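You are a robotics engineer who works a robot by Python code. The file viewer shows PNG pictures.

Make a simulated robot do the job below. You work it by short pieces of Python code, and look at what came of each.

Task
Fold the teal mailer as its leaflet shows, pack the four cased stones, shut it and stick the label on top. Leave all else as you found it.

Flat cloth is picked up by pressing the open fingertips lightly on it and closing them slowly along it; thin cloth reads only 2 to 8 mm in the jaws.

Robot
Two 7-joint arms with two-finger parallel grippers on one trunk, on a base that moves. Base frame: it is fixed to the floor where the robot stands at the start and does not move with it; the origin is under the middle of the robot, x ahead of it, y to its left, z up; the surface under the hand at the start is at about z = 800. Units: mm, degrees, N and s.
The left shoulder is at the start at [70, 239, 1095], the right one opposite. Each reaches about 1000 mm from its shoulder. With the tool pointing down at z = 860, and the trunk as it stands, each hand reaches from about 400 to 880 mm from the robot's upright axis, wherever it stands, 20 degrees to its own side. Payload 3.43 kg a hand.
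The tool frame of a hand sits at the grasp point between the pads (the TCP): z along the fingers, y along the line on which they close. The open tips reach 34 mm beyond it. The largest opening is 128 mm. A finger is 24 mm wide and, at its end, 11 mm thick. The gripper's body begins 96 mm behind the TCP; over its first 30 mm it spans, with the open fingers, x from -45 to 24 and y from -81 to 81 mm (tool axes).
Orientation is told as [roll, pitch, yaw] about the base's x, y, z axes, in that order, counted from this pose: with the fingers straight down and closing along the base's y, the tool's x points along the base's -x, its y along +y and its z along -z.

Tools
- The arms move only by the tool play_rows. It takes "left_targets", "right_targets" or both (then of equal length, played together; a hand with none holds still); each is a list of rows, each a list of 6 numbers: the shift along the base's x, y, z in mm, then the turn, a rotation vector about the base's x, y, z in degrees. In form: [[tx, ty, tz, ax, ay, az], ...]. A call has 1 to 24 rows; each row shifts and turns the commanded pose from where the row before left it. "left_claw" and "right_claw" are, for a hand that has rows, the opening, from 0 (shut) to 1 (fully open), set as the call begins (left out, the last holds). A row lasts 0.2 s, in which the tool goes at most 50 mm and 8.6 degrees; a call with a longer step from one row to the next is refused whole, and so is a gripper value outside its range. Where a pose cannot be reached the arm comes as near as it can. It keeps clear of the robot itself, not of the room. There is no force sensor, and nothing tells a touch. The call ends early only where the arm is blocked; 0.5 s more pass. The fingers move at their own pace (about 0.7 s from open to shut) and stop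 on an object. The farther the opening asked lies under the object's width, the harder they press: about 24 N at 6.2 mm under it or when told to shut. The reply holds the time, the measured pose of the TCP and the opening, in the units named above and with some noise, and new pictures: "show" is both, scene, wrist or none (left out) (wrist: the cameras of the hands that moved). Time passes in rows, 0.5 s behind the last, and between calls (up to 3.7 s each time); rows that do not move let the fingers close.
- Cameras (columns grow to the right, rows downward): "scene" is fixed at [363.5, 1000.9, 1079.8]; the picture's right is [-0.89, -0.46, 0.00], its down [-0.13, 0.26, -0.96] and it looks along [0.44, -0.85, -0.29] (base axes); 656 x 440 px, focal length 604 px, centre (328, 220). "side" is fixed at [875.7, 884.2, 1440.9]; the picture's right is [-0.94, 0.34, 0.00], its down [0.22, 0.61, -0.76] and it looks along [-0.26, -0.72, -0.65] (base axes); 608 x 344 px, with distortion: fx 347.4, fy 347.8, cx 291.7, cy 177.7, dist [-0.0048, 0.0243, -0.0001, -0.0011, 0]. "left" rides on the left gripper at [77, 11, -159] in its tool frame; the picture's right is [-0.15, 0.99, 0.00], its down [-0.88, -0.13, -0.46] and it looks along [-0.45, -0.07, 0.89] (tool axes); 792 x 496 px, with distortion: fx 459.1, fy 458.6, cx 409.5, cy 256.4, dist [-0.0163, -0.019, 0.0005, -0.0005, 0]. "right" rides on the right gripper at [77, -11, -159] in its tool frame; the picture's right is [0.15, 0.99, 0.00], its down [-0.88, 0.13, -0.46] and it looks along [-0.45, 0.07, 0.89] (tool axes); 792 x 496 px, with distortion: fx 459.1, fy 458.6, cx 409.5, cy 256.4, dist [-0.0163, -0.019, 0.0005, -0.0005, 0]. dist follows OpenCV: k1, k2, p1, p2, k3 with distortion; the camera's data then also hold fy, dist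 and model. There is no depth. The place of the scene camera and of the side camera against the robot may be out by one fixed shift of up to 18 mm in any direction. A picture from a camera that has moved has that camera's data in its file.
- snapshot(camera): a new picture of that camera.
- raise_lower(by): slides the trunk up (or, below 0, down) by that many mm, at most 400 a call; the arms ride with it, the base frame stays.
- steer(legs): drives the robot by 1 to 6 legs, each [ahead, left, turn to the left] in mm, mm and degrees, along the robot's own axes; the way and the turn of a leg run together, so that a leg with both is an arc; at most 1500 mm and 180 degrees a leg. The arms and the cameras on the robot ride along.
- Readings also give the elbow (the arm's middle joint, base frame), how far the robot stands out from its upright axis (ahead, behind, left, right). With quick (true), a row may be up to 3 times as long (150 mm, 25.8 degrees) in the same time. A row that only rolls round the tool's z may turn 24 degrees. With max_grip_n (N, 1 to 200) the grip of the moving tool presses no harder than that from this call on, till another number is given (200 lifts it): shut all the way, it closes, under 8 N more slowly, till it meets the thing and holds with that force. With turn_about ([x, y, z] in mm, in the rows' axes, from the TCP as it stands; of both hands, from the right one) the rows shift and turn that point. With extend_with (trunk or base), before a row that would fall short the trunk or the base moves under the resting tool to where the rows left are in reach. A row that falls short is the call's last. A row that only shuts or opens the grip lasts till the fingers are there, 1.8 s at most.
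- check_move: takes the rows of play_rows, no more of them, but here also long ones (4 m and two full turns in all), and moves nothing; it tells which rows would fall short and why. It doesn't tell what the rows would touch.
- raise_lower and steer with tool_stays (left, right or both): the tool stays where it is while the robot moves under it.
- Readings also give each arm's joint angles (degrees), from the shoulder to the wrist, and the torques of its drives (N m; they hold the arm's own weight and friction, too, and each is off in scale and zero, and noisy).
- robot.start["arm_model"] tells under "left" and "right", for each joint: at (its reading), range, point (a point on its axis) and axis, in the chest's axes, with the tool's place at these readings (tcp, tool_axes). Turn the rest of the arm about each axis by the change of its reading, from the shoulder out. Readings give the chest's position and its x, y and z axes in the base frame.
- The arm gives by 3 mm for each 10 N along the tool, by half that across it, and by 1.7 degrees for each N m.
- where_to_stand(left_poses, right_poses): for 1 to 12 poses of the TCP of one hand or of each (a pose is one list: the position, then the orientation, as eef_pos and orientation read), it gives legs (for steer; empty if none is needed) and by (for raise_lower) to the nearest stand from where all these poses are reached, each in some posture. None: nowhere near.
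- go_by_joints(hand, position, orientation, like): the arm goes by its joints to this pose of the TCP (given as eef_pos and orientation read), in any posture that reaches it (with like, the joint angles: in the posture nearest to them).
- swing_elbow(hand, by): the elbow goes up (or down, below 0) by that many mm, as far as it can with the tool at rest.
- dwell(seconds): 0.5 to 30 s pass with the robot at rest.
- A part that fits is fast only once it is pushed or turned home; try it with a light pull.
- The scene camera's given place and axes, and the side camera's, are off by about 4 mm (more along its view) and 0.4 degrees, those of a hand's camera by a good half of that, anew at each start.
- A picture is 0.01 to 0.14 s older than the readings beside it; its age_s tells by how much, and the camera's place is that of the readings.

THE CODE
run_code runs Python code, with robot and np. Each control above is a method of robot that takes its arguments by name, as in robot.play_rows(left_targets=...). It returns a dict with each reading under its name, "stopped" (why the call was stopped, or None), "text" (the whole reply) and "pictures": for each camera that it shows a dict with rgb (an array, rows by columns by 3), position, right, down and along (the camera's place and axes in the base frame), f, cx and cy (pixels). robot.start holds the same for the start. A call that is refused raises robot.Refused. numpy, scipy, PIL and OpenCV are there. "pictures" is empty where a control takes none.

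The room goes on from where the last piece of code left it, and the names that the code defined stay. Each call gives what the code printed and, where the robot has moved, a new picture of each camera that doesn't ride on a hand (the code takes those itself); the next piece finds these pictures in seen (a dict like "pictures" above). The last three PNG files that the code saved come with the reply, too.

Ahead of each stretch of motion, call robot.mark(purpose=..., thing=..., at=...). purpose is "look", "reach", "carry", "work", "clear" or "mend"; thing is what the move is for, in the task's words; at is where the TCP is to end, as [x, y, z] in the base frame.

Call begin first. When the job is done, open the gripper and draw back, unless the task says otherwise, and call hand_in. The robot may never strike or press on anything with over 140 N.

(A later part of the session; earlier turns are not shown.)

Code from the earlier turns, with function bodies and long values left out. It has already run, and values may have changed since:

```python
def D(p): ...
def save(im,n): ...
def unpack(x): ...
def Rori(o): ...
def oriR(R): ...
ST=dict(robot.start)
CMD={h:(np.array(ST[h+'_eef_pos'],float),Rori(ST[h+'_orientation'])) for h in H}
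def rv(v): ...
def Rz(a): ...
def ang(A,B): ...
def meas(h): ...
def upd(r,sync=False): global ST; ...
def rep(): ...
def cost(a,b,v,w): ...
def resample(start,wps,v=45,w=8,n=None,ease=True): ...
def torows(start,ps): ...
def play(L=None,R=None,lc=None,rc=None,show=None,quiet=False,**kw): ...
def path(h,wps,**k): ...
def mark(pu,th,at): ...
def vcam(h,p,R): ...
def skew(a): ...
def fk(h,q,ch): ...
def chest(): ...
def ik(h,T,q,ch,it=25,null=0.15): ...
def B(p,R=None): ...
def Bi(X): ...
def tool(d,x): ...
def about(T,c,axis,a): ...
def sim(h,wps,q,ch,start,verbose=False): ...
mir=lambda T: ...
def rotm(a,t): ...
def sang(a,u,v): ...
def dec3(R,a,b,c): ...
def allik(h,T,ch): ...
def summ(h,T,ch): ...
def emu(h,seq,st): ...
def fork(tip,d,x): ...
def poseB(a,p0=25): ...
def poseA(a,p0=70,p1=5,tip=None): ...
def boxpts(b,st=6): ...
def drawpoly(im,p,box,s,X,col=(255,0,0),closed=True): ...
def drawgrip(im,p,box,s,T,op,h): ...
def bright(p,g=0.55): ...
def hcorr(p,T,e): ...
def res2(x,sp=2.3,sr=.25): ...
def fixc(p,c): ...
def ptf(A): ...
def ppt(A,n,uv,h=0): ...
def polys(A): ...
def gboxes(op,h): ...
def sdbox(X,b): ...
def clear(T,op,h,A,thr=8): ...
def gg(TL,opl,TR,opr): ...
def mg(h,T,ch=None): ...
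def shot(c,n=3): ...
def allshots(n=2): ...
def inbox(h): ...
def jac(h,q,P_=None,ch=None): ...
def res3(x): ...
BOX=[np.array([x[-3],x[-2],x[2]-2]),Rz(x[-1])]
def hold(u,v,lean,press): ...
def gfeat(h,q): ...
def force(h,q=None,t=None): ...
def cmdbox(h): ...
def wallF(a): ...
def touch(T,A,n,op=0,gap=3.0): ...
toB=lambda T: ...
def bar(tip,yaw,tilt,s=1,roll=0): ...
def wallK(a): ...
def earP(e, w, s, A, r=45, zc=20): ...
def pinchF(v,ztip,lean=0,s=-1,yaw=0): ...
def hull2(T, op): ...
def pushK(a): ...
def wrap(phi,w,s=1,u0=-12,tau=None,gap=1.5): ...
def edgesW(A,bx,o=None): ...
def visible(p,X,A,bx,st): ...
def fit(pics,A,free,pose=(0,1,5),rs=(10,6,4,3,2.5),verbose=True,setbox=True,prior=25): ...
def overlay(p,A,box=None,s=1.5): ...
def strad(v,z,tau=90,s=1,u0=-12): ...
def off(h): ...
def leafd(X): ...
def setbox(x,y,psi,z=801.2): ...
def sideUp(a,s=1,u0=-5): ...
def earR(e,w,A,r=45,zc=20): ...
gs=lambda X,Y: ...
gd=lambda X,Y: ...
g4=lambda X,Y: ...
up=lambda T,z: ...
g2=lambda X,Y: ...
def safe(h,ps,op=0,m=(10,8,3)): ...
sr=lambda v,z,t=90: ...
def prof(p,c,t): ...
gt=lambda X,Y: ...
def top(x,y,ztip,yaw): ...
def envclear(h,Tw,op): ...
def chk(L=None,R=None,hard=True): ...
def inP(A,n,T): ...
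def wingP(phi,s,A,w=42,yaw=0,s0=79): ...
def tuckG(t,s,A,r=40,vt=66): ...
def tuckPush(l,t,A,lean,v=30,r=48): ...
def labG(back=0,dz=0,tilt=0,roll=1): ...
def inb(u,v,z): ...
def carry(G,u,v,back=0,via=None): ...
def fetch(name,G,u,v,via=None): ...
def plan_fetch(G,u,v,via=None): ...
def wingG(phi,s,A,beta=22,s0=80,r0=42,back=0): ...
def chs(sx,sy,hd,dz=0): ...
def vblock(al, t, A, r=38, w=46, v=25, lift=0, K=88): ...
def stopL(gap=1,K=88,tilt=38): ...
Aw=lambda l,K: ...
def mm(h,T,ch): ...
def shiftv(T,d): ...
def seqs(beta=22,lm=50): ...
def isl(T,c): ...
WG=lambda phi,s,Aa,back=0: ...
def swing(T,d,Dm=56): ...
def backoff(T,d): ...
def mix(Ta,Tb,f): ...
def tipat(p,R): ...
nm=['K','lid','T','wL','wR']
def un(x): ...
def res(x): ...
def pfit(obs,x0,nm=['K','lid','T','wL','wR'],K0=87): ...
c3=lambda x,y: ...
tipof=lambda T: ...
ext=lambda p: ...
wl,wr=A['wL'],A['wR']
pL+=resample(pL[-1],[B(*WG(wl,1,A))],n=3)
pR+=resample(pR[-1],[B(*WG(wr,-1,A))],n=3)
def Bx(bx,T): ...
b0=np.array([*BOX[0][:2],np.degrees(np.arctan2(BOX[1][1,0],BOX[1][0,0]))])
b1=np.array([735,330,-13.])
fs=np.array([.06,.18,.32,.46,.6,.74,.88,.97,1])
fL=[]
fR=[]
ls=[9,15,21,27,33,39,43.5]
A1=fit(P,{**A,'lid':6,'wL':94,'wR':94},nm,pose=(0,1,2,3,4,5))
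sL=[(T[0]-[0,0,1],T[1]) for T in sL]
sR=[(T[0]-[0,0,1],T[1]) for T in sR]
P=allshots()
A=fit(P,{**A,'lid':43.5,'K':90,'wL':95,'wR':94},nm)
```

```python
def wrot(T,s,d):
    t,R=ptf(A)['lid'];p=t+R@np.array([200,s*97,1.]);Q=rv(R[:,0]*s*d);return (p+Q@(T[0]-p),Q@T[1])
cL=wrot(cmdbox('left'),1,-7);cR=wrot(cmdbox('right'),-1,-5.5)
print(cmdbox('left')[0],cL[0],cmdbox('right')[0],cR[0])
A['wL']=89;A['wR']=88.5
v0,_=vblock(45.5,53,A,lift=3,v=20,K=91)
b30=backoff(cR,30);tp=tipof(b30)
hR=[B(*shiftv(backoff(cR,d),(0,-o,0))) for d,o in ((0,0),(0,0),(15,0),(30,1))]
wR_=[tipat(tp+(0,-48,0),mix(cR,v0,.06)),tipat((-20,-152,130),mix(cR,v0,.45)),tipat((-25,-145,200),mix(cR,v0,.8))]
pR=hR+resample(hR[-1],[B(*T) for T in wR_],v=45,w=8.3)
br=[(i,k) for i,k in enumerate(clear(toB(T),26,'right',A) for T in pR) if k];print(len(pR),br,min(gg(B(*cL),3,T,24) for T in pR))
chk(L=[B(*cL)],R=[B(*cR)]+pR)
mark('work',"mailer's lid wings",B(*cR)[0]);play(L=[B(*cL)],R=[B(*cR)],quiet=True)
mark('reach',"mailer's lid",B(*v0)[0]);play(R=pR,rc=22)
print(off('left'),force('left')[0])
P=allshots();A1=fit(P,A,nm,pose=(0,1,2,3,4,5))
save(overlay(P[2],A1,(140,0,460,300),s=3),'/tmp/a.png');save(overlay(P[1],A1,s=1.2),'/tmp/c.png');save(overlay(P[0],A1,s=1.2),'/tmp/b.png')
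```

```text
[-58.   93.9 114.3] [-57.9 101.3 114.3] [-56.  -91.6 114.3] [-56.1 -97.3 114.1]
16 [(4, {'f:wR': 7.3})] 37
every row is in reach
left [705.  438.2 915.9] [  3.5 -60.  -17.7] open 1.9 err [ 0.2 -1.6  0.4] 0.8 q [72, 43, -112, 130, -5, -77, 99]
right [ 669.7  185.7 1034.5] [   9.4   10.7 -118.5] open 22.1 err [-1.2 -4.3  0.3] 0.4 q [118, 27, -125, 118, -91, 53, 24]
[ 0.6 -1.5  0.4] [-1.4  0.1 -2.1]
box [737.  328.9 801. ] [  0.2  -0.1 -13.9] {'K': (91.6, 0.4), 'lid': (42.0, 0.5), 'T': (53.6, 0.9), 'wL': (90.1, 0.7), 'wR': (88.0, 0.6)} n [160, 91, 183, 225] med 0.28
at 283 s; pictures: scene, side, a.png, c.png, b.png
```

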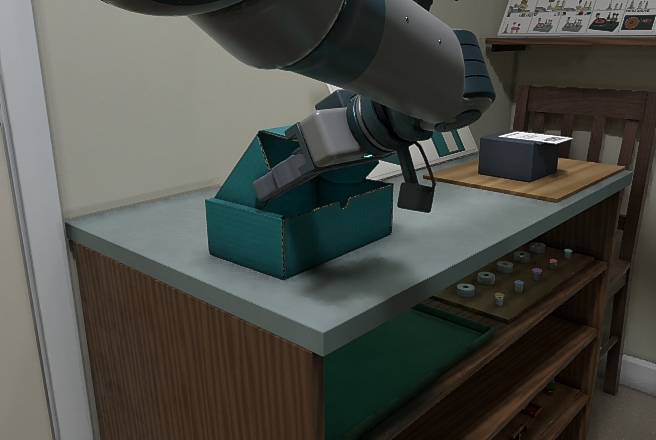

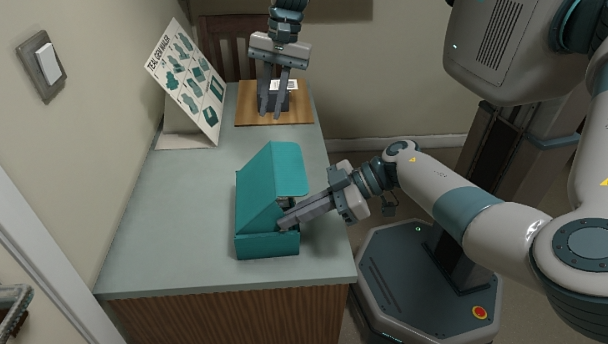

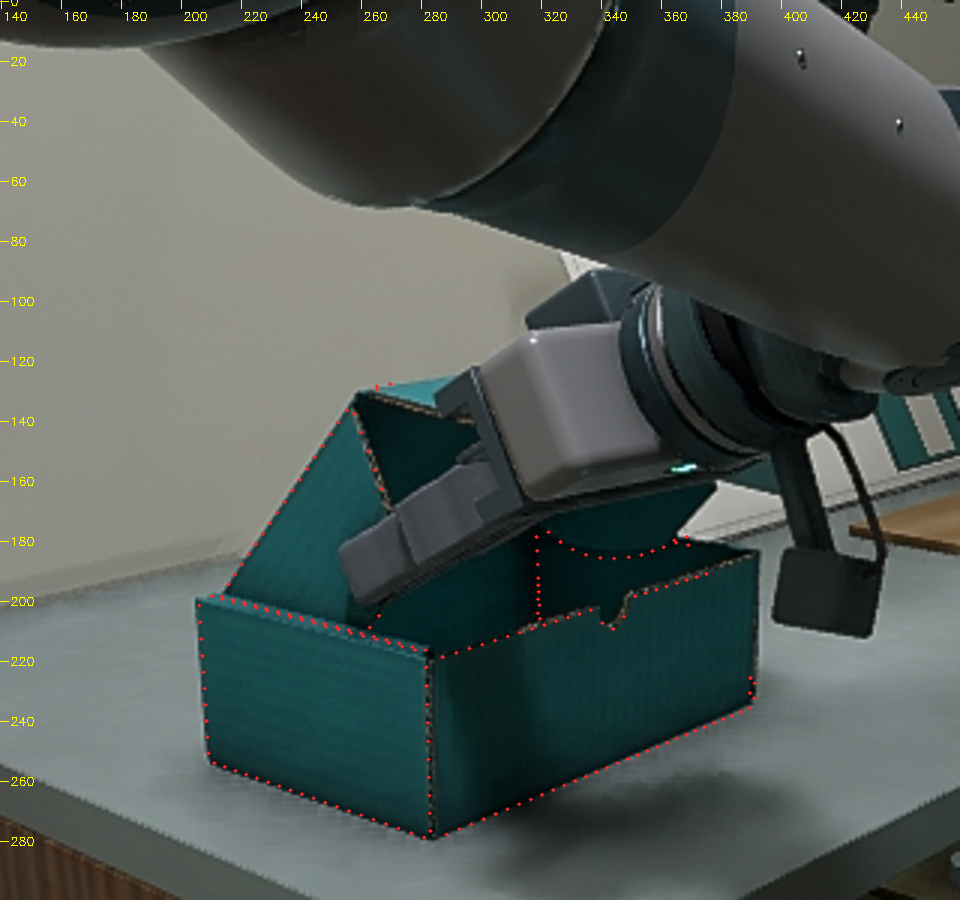

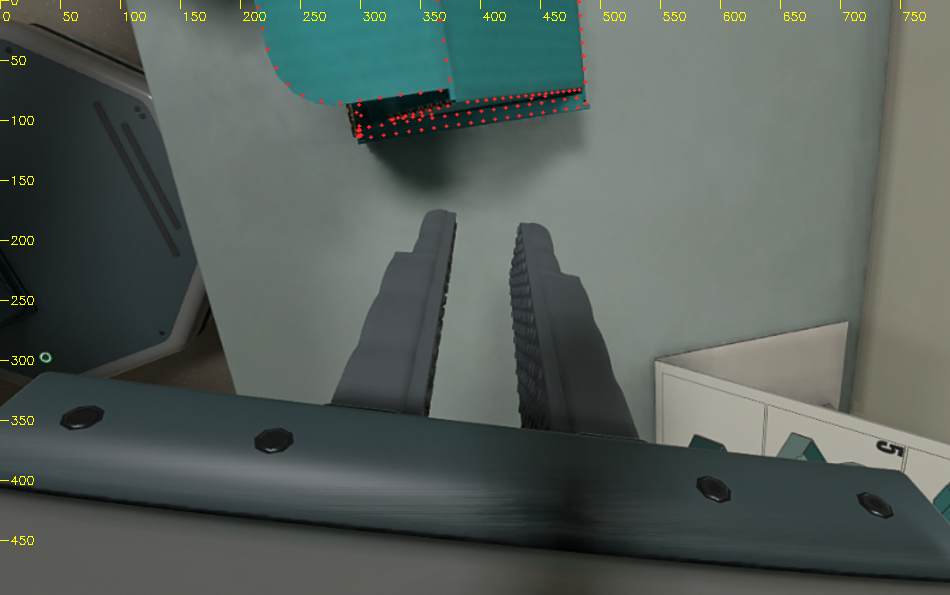

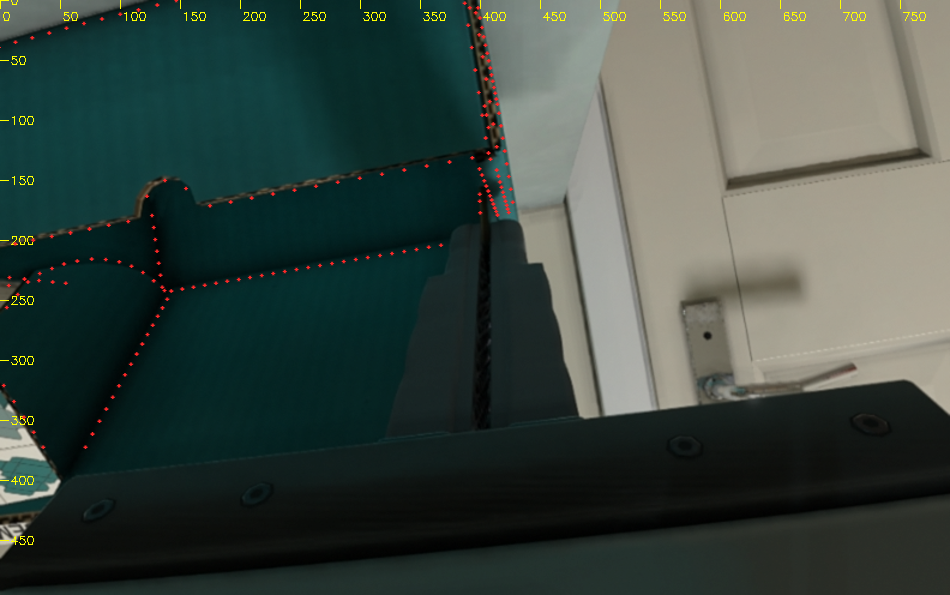

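```python
A=A1;BOX[0][2]=801.2;BOX[1]=Rz(np.degrees(np.arctan2(BOX[1][1,0],BOX[1][0,0])))
al=180-A['K']-A['lid'];W=50;VP=15
v0,_=vblock(al,58,A,w=W,lift=0,v=VP,K=A['K']);print(al,tipof(v0),v0[1][:,2])
cR=cmdbox('right')
pR=path('right',[B(*tipat((-30,-75,212),mix(cR,v0,.7))),B(*shiftv(v0,(0,-10,36))),B(*shiftv(v0,(0,0,20)))],v=42,w=8)
br=[(i,k) for i,k in enumerate(clear(toB(T),W,'right',A,12) for T in pR) if k];g=min(gg(meas('left'),3,T,W) for T in pR+[B(*v0)]);print(len(pR),br,g);assert g>10 and not br
chk(R=pR);play(R=pR,rc=W)
print(off('right'))
P=allshots();A=fit(P,A,nm)
save(overlay(P[2],A,(140,0,460,300),s=3),'/tmp/a.png');save(overlay(P[1],A,s=1.2),'/tmp/c.png');save(overlay(P[3],A,(210,90,370,270),s=5),'/tmp/b.png')
```

```text
46.379736178917355 [-36.7  15.  159.9] [-0.1  0.  -1. ]
6 [] 57
every row is in reach
left [705.2 438.6 915.9] [  3.4 -59.9 -17.9] open 1.9 err [ 0.4 -1.2  0.4] 0.6 q [72, 44, -112, 130, -5, -77, 99]
right [ 707.3  348.8 1014.6] [  -5.3   -0.3 -104. ] open 49.9 err [-0.7 -2.7 -0.4] 0.3 q [105, 3, -114, 82, -65, 71, -10]
[-0.  -2.8 -0.4]
box [736.7 329.1 801.2] [  0.    0.  -13.9] {'K': (92.3, 0.3), 'lid': (41.1, 0.5), 'T': (52.7, 0.9), 'wL': (91.1, 0.7), 'wR': (86.2, 1.2)} n [158, 66, 183, 217] med 0.3
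at 284 s; pictures: scene, side, a.png, c.png, b.png
```

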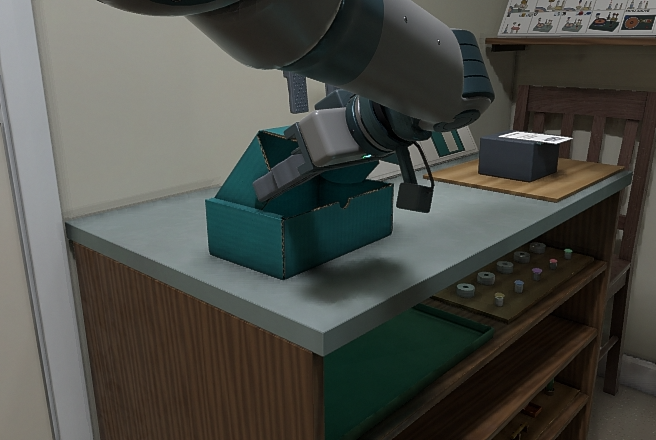

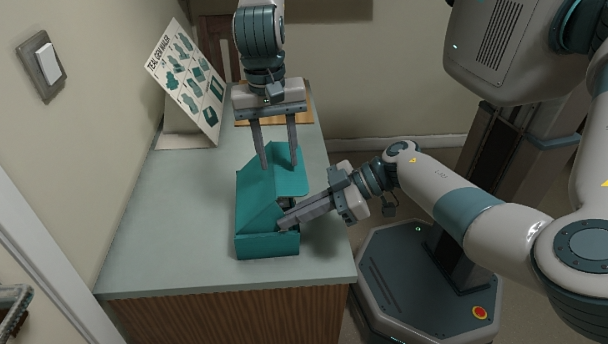

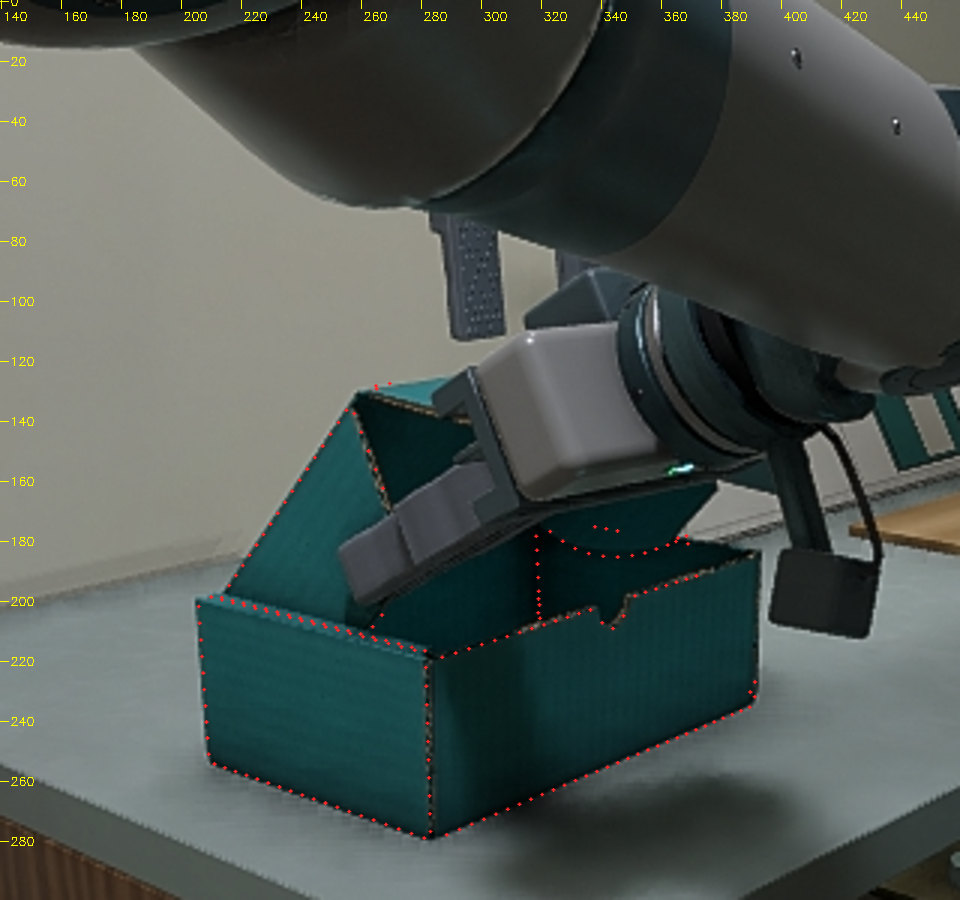

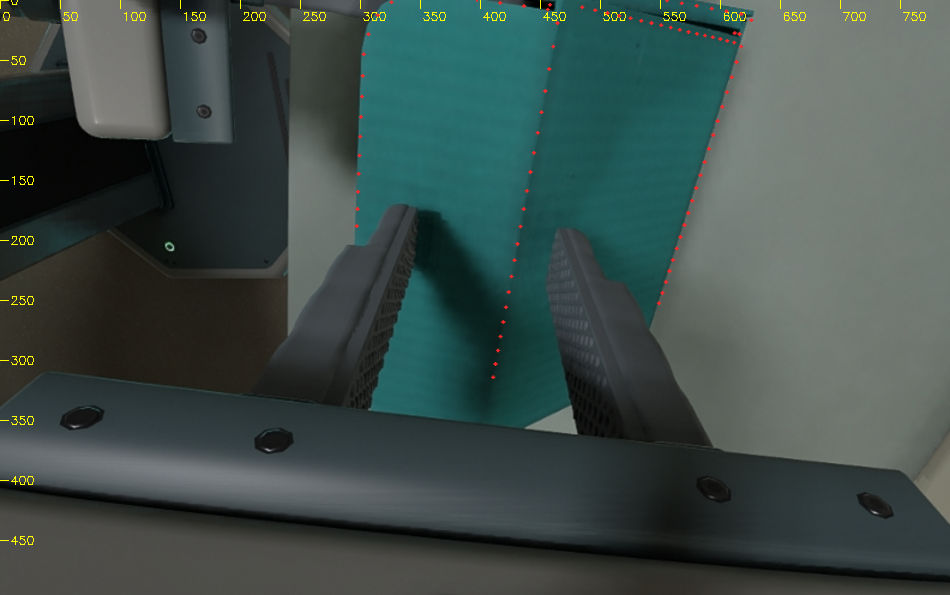

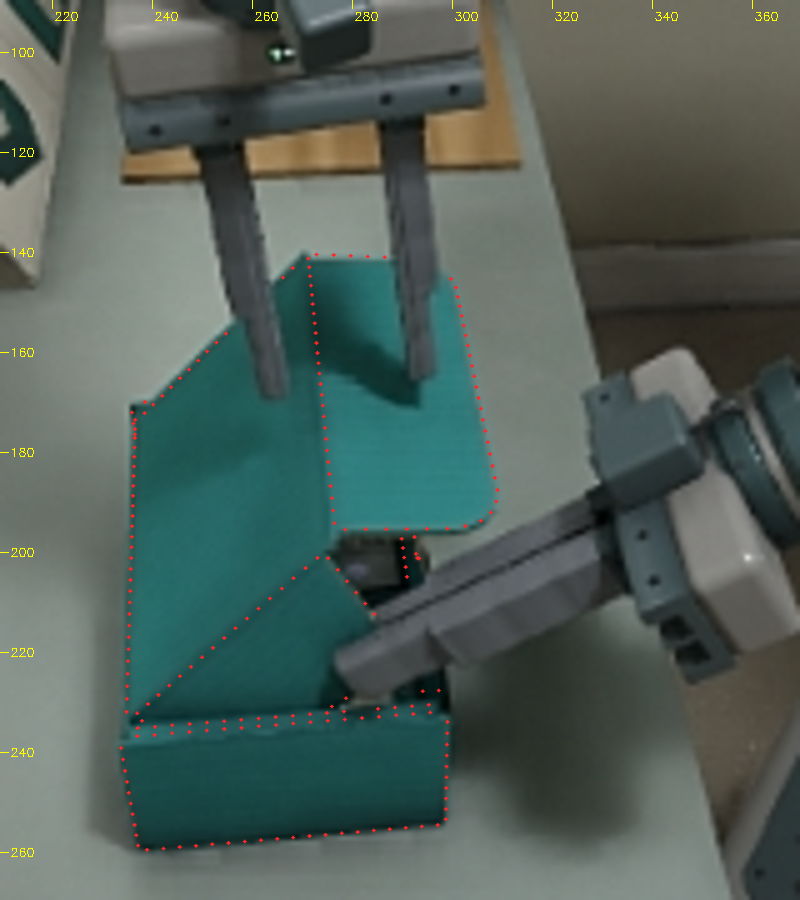

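```python
al=180-A['K']-A['lid']
v0,_=vblock(al,58,A,w=W,lift=0,v=VP,K=A['K'])
pR=path('right',[B(*v0)],n=3);chk(R=pR)
cL=cmdbox('left')
hL=[B(*shiftv(backoff(cL,d),(0,o,-dz))) for d,o,dz in ((0,0,0),(0,0,0),(15,0,1),(30,1,2),(32,16,2),(32,45,2))];chk(L=hL)
print([(i,k) for i,k in enumerate(clear(toB(T),16,'left',{**A,'T':58}) for T in hL) if k])
mark('work',"mailer's lid",pR[-1][0]);play(R=pR,quiet=True)
P=allshots();A1=fit(P,{**A,'T':58},nm,setbox=False)
assert abs(A1['T']-58)<5
mark('clear',"mailer's left wing",hL[-1][0]);play(L=hL,lc=16)
print(off('right'),force('right')[0])
P=allshots();A=fit(P,A1,nm,pose=(0,1,2,3,4,5))
save(overlay(P[2],A,(140,0,460,300),s=3),'/tmp/a.png');save(overlay(P[1],A,s=1.2),'/tmp/c.png');save(overlay(P[3],A,(210,90,370,270),s=5),'/tmp/b.png')
```

```text
every row is in reach
every row is in reach
[(0, {'f:wL': 3.4}), (1, {'f:wL': 3.4}), (2, {'f:wL': 3.6}), (3, {'f:wL': 6.9}), (4, {'f:wL': 7.7})]
box [736.7 329.2 801.2] [  0.    0.  -13.9] {'K': (92.0, 0.3), 'lid': (41.5, 0.4), 'T': (55.4, 0.8), 'wL': (91.2, 0.7), 'wR': (85.8, 1.2)} n [161, 67, 178, 214] med 0.27
left [688.6 489.8 930.9] [  3.9 -59.6 -18.4] open 16.0 err [-0.2 -0.3  1.1] 0.2 q [74, 52, -113, 135, -6, -73, 98]
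right [705.5 349.8 996.1] [  -5.2   -0.1 -104. ] open 50.3 err [-1.8 -2.1  0.7] 0.3 q [104, 3, -115, 82, -66, 70, -9]
[-1.3 -2.4  0.7] [ 0.1 -1.5 -1.7]
box [737.2 330.6 800.3] [  0.7  -0.2 -13.6] {'K': (92.3, 0.3), 'lid': (40.8, 0.5), 'T': (57.5, 0.7), 'wL': (90.1, 0.8), 'wR': (76.1, 6.5)} n [200, 72, 171, 221] med 0.35
at 288 s; pictures: scene, side, a.png, c.png, b.png
```

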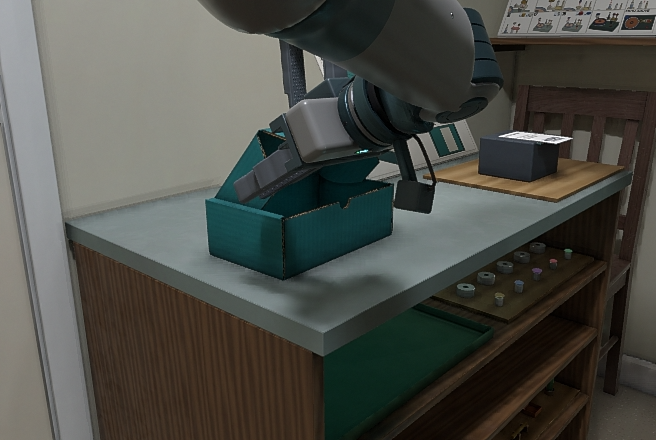

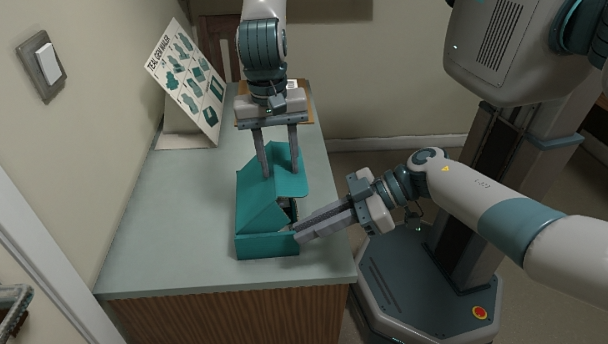

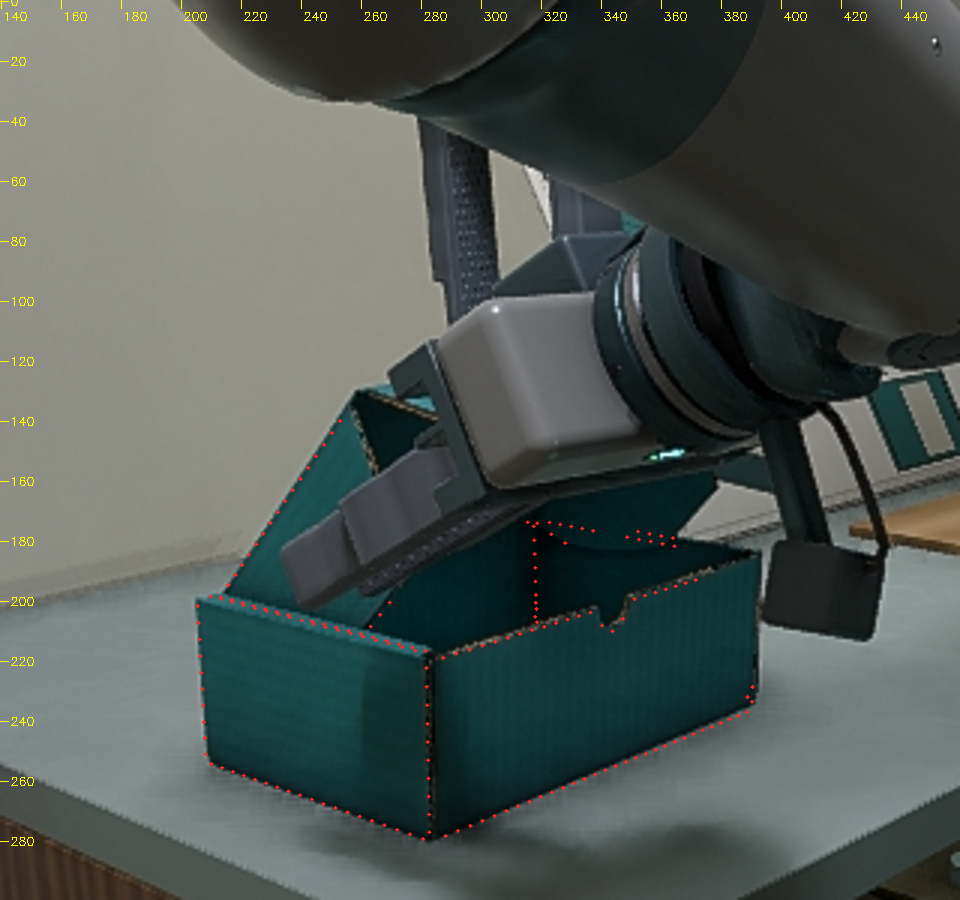

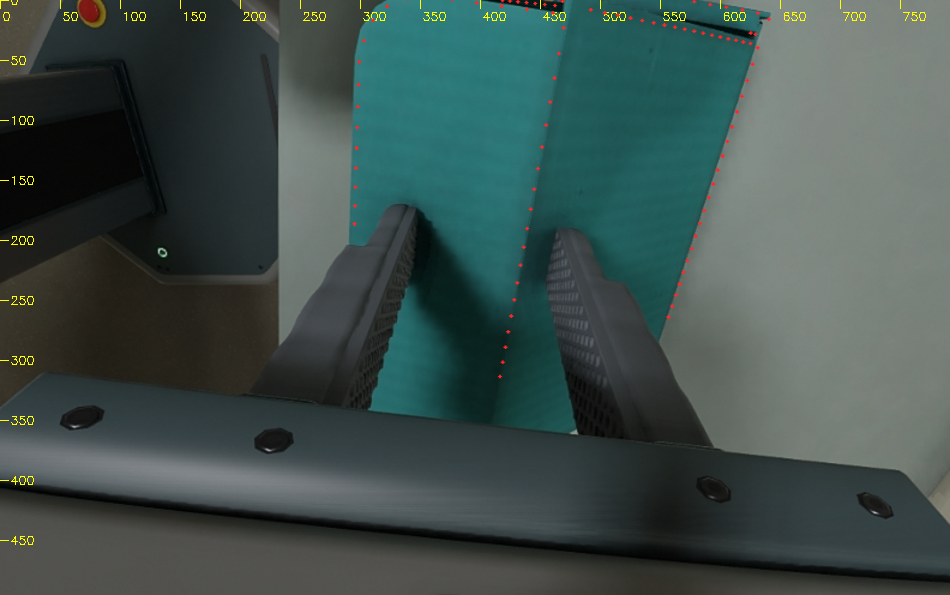

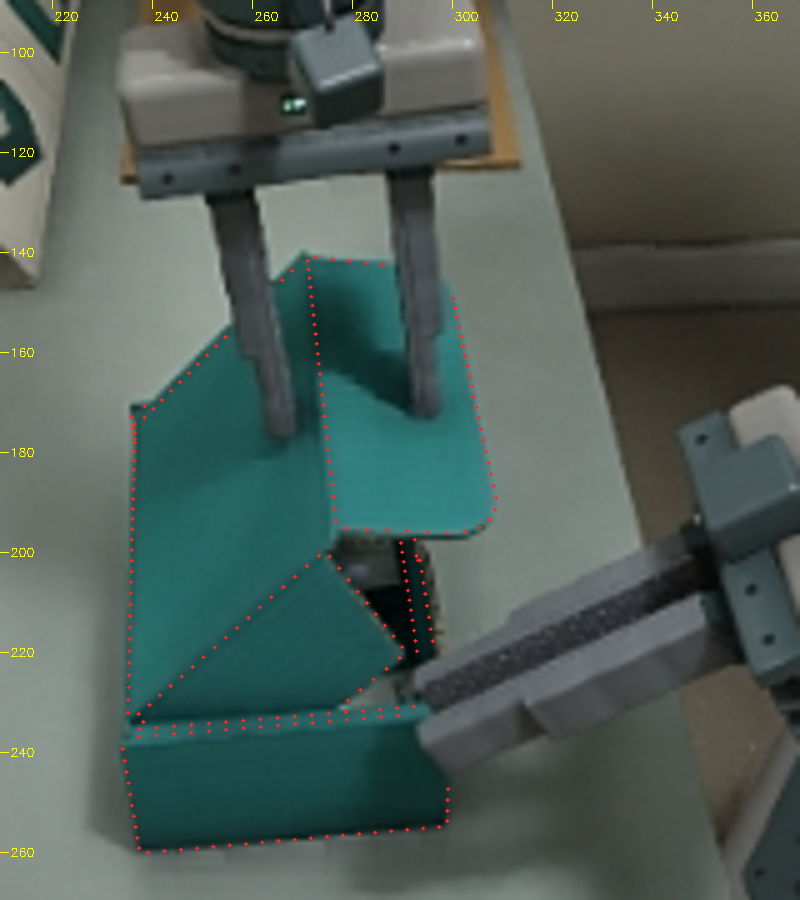

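```python
BOX[0][2]=801.2;BOX[0][1]=329.6;BOX[1]=Rz(-13.8);A['wR']=88;A['wL']=89
cL=cmdbox('left');sg=shiftv(stopL(gap=0.5,K=90),(0,-8,0))
wL_=[tipat((45,152,108),mix(cL,sg,.55)),shiftv(backoff(sg,115),(16,0,0)),shiftv(backoff(sg,20),(10,0,0))]
pL=path('left',[B(*T) for T in wL_],v=42,w=8);pL+=resample(pL[-1],[B(*shiftv(sg,(3,0,0))),B(*sg)],n=3)
bl=[(i,k) for i,k in enumerate(clear(toB(T),8,'left',A,8) for T in pL) if k];g=min(gg(T,8,meas('right'),W) for T in pL);print(len(pL),bl,g)
ts=[64,72,80,88,96,103,108,111];als=[43,39,35,31,28,25,22.5]
q1=[vblock(46.5,t,A,w=W,v=VP,K=np.interp(t,[58,90],[92,90]))[0] for t in ts];q2=[vblock(a,111,A,w=W,v=VP,K=90)[0] for a in als]
print([gg(B(*sg),0,B(*T),W) for T in q1+q2]);print([tipof(T).round().tolist() for T in q1+q2]);print(clear(q2[-1],W,'right',{**A,'K':90,'lid':67.5,'T':111}))
chk(L=pL);chk(R=[B(*T) for T in q1+q2])
```

```text
17 [(15, {'f:K': 6.6, 'B:K': 12.5, 'B:lid': 13.3, 'B:eKL': 14.9, 'B:wL': 14.0, 'B:oL': 10.4, 'B:sL': 10.4}), (16, {'f:K': 2.6, 'B:K': 9.6, 'f:lid': 4.9, 'B:lid': 8.8, 'B:eKL': 12.1, 'f:wL': 6.7, 'B:wL': 9.4, 'B:oL': 7.5, 'B:sL': 7.5, 'B:iL': 12.9})] 62
[59, 57, 55, 52, 49, 46, 42, 39, 44, 49, 55, 61, 66, 71, 74]
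[[-36.0, 15.0, 158.0], [-33.0, 15.0, 154.0], [-30.0, 15.0, 151.0], [-27.0, 15.0, 147.0], [-23.0, 15.0, 143.0], [-19.0, 15.0, 140.0], [-16.0, 15.0, 137.0], [-15.0, 15.0, 136.0], [-18.0, 15.0, 131.0], [-22.0, 15.0, 125.0], [-25.0, 15.0, 118.0], [-28.0, 15.0, 112.0], [-30.0, 15.0, 107.0], [-31.0, 15.0, 102.0], [-32.0, 15.0, 97.0]]
{'f:lid': 2.0, 'f:T': 2.5}
every row is in reach
every row is in reach
at 288 s; pictures: scene, side
```

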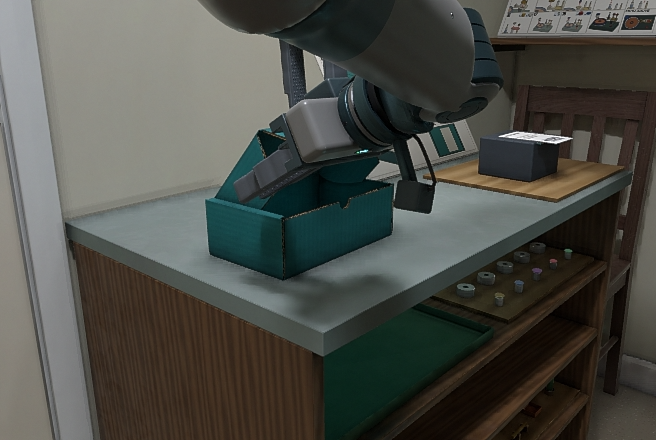

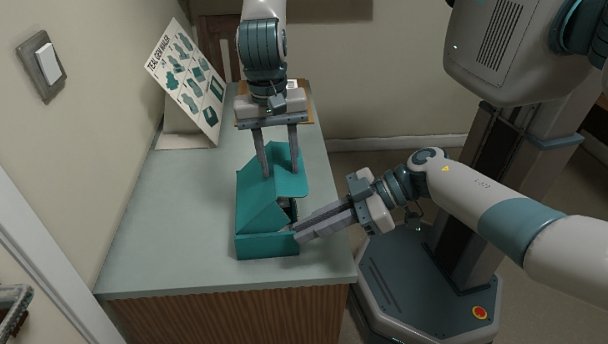

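```python
sg=shiftv(stopL(gap=0.3,K=90),(0,-5,0))
wL_=[tipat((45,152,108),mix(cL,sg,.55)),shiftv(backoff(sg,115),(16,0,0)),shiftv(backoff(sg,22),(11,0,0))]
pL=path('left',[B(*T) for T in wL_],v=42,w=8);pL+=resample(pL[-1],[B(*shiftv(sg,(4,0,0)))],n=2)+[B(*sg)]
chk(L=pL);mark('reach',"mailer's back wall",pL[-1][0]);play(L=pL,lc=0)
print(off('left'),force('left')[0])
P=allshots();A=fit(P,A,['K','lid','T'])
print(inbox('left')[0],inbox('right')[0])
save(overlay(P[2],A,(140,0,460,300),s=3),'/tmp/a.png');save(overlay(P[0],A,s=1.2),'/tmp/c.png');save(overlay(P[3],A,(190,90,370,270),s=5),'/tmp/b.png')
```

```text
every row is in reach
left [820.8 332.  847.1] [-51.8  -0.1 -13.8] open 0.0 err [-0.1  0.5  1. ] 0.2 q [69, 22, -92, 51, 137, -62, -4]
right [705.8 349.2 995.8] [  -5.3   -0.1 -104. ] open 50.3 err [-1.5 -2.7  0.4] 0.2 q [104, 3, -115, 82, -66, 69, -9]
[-0.2  0.5  1. ] [-0.3 -0.1 -2. ]
box [735.5 330.7 801.2] [  0.    0.  -13.8] {'K': (90.9, 0.3), 'lid': (42.5, 0.4), 'T': (57.0, 0.5)} n [36, 65, 309, 66] med 0.3
[82.5 21.7 45.9] [-33.3  10.9 194.6]
at 292 s; pictures: scene, side, a.png, c.png, b.png
```

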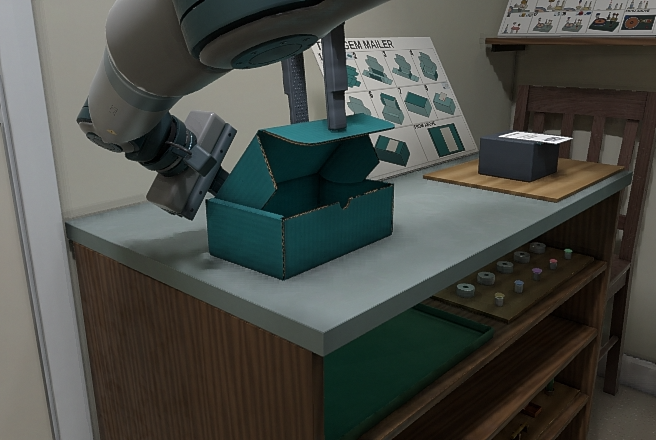

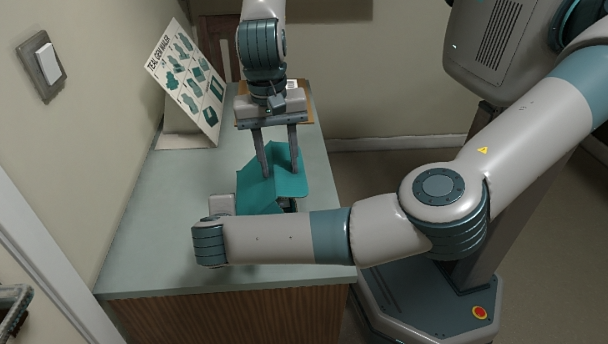

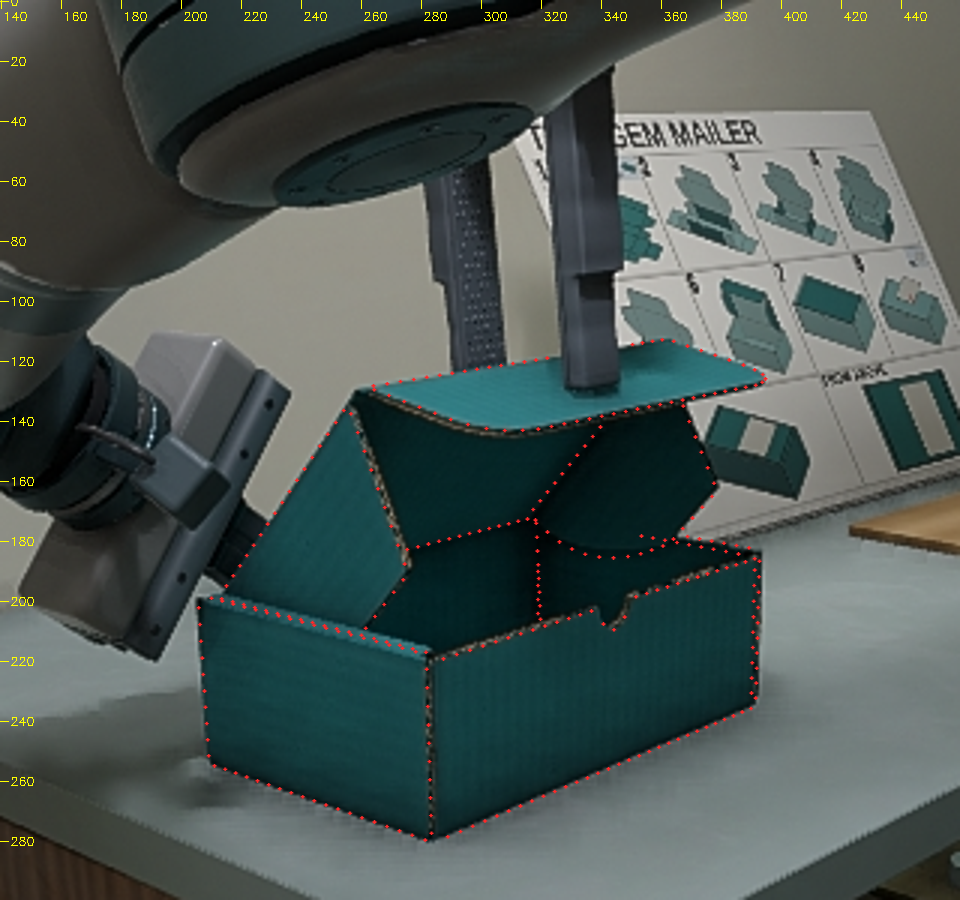

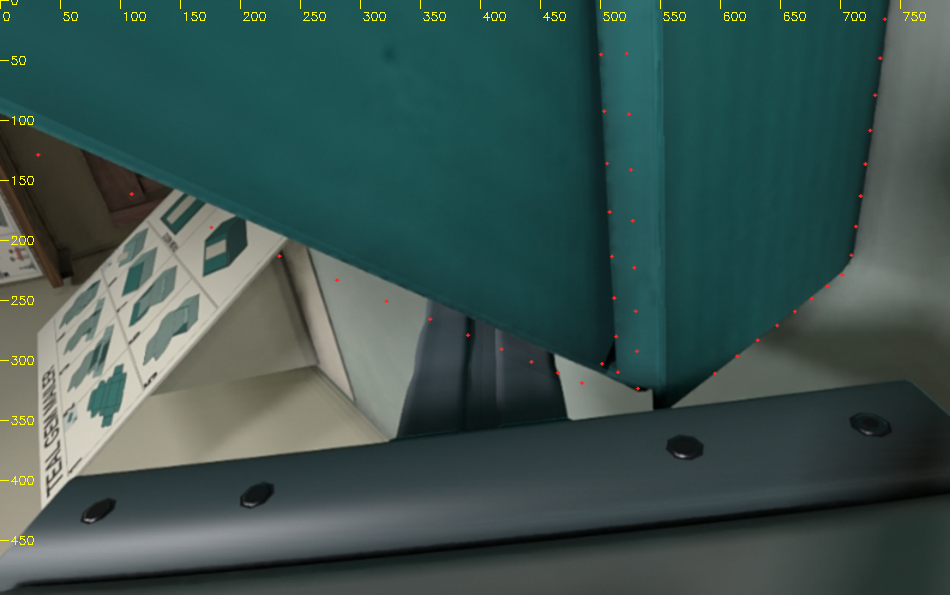

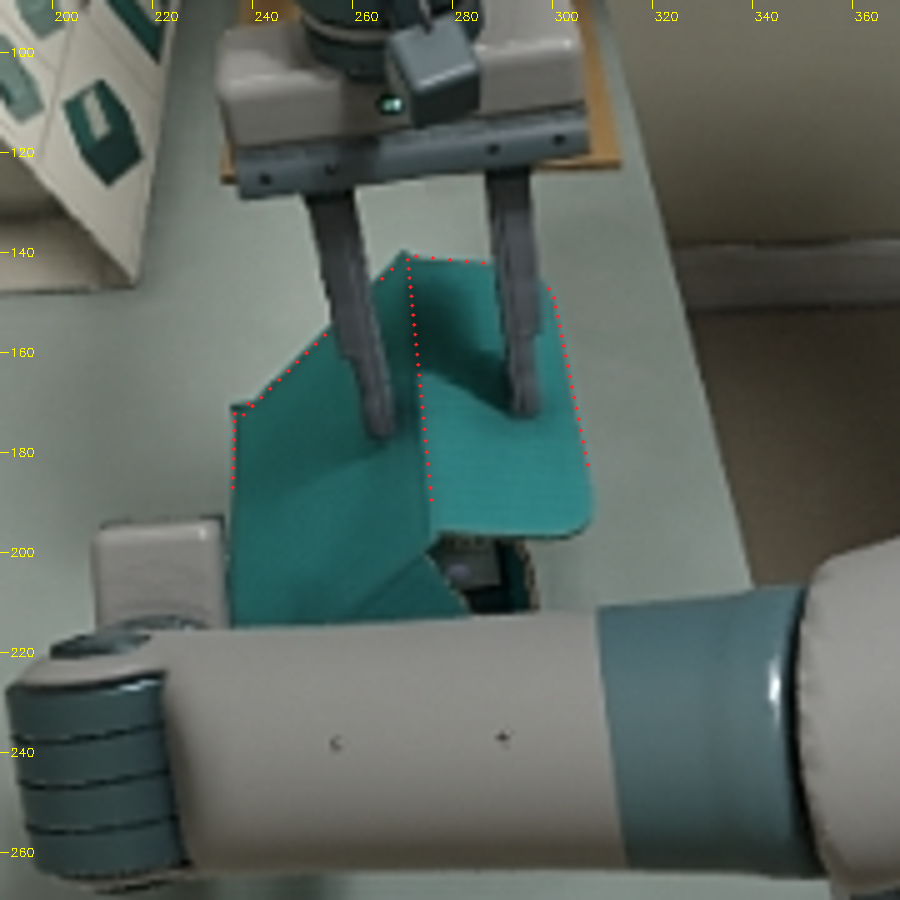

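```python
BOX[0][:2]=[736.5,329.8]
ts=[63,71,80,89,97,104,109,111,111];als=[46.5,46.5,46,45,44,42.5,40.5,38,36]
q1=[B(*shiftv(vblock(a,t,A,w=W,v=VP,K=np.interp(t,[58,90],[91.5,90]))[0],(np.interp(t,[58,100],[0,2.5]),0,0))) for a,t in zip(als,ts)]
chk(R=q1);mark('work',"mailer's tuck flap",q1[-1][0]);play(R=q1)
print(off('left'),force('left')[0],off('right'),force('right')[0])
P=allshots();A=fit(P,{**A,'K':90,'lid':54,'T':110},['K','lid','T'],pose=(0,1,2,3,4,5))
print('tip',ppt(A,'T',(337,0)))
save(overlay(P[2],A,(180,70,420,300),s=4),'/tmp/a.png');save(overlay(P[1],A,s=1.2),'/tmp/c.png');save(overlay(P[3],A,(190,90,370,270),s=5),'/tmp/b.png')
```

```text
every row is in reach
left [820.8 332.  847.6] [-51.8  -0.2 -13.8] open 0.0 err [-0.1  0.5  1.5] 0.3 q [69, 22, -92, 50, 137, -62, -4]
right [709.9 349.2 955. ] [  12.5    0.  -104. ] open 51.1 err [-1.9 -2.1  0.7] 0.2 q [107, -1, -124, 94, -87, 58, 12]
[-0.2  0.5  1.5] [-1.1 -0.5 -2.3] [-1.3 -2.5  0.7] [ 2.6 -0.8 -3.2]
box [736.  331.7 801.3] [  0.4   1.4 -14.1] {'K': (92.2, 0.3), 'lid': (50.6, 0.5), 'T': (110.1, 0.6)} n [71, 65, 262, 53] med 0.31
tip [-58.4   0.   88.8]
at 294 s; pictures: scene, side, a.png, c.png, b.png
```

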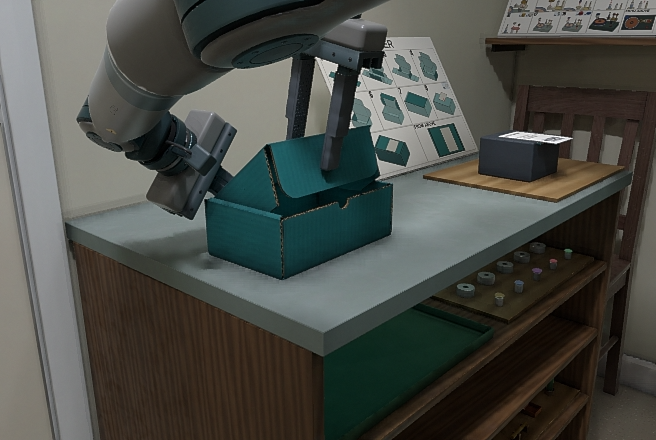

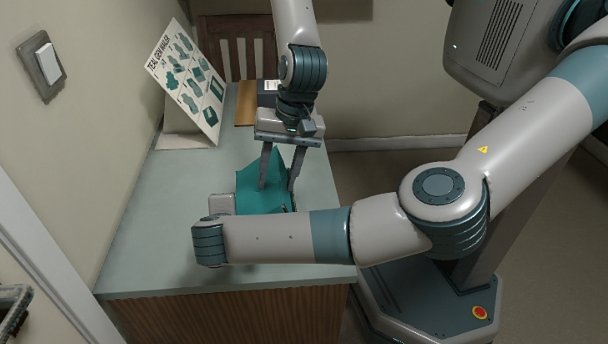

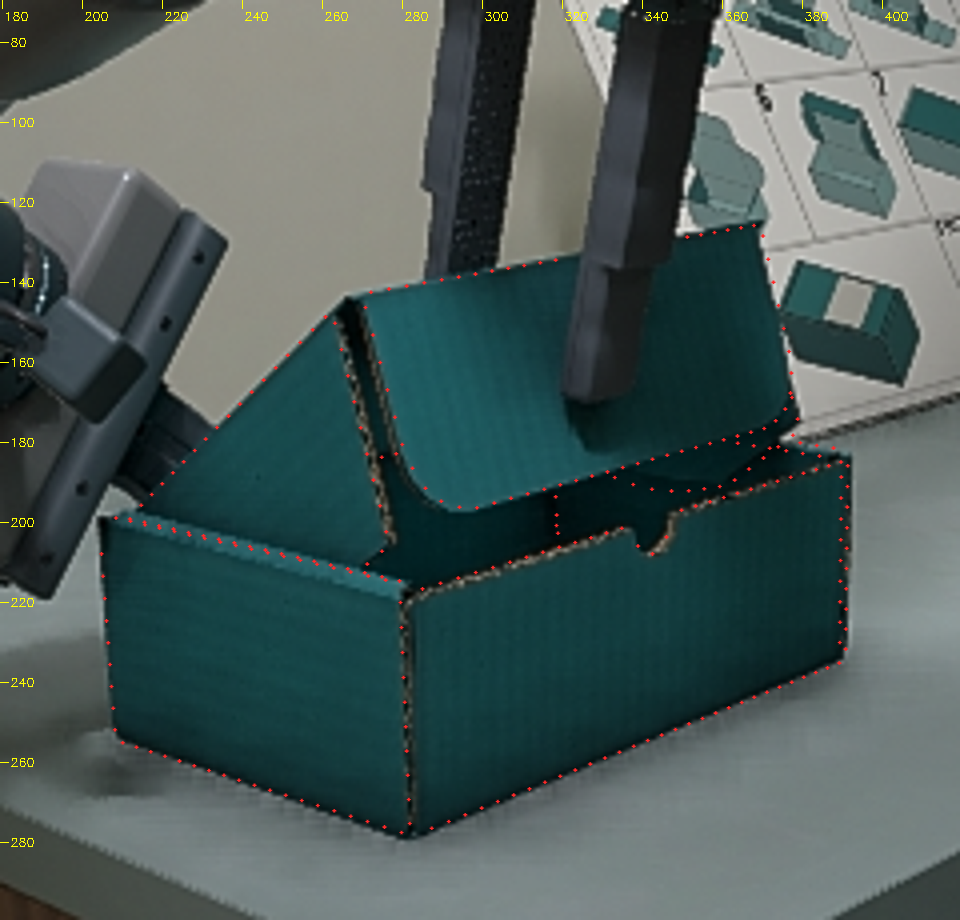

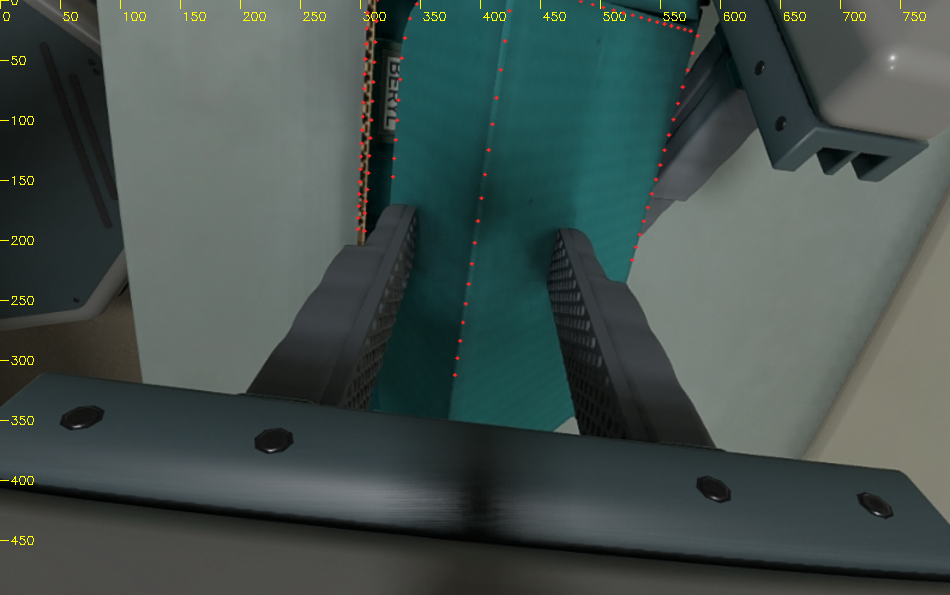

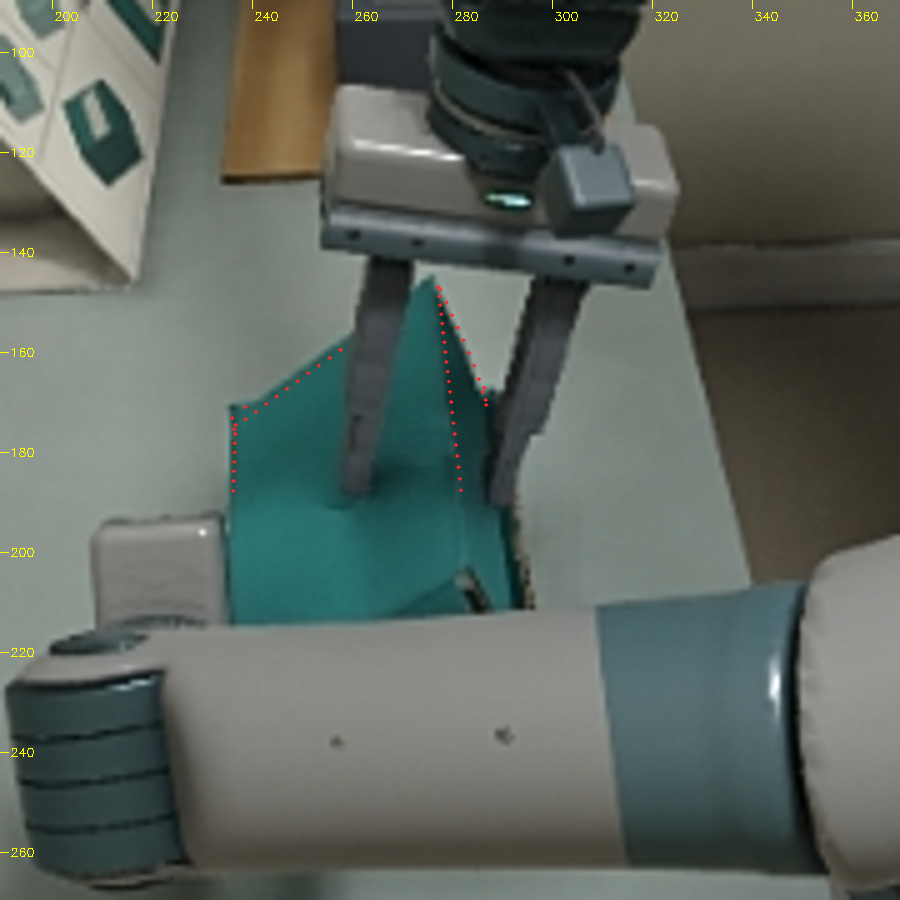

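```python
hp=BOX[0]+BOX[1]@ppt(A,'K',(141,0));ax=Rz(-14)@np.array([0,1,0.])
def sw2(T,d): Q=rv(-ax*d);return (hp+Q@(T[0]-hp),Q@T[1])
q2=[sw2(CMD['right'],d) for d in (2,5,8,11,13,14)]
m=sw2(meas('right'),14);print(clear(toB(m),51,'right',{**A,'lid':A['lid']+14},12),ppt({**A,'lid':A['lid']+14},'T',(337,0)))
chk(R=q2);mark('work',"mailer's lid",q2[-1][0]);play(R=q2)
print(off('left'),force('left')[0],off('right'),force('right')[0])
P=allshots();A=fit(P,{**A,'lid':A['lid']+14},['K','lid','T'],pose=(0,1,2,3,4,5))
print('tip',ppt(A,'T',(337,0)),clear(inbox('right'),51,'right',A,12))
save(overlay(P[2],A,(180,70,420,300),s=4),'/tmp/a.png');save(overlay(P[1],A,s=1.2),'/tmp/c.png');save(overlay(P[3],A,(190,90,370,270),s=5),'/tmp/b.png')
```

```text
{'f:F': 6.7, 'f:lid': 2.8, 'f:T': -0.4} [-58.1   0.   58.7]
every row is in reach
left [820.3 332.4 846.4] [-52.1  -0.3 -13.8] open 0.0 err [-0.6  0.9  0.3] 0.3 q [69, 22, -92, 50, 137, -63, -4]
right [693.3 354.3 931.2] [  26.6   -0.1 -103.9] open 50.9 err [-2.5 -1.   2. ] 0.1 q [107, -6, -128, 103, -108, 61, 36]
[-0.8  0.7  0.2] [-1.2 -1.  -2.8] [-2.2 -1.6  2. ] [ 3.2  0.3 -3.9]
box [737.9 330.7 800.8] [  0.5   0.1 -13.9] {'K': (93.3, 0.4), 'lid': (61.3, 0.5), 'T': (105.0, 0.7)} n [67, 79, 205, 61] med 0.39
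tip [-65.9   0.   64.2] {'f:F': 10.0, 'f:lid': 2.5, 'f:T': -2.8}
at 296 s; pictures: scene, side, a.png, c.png, b.png
```

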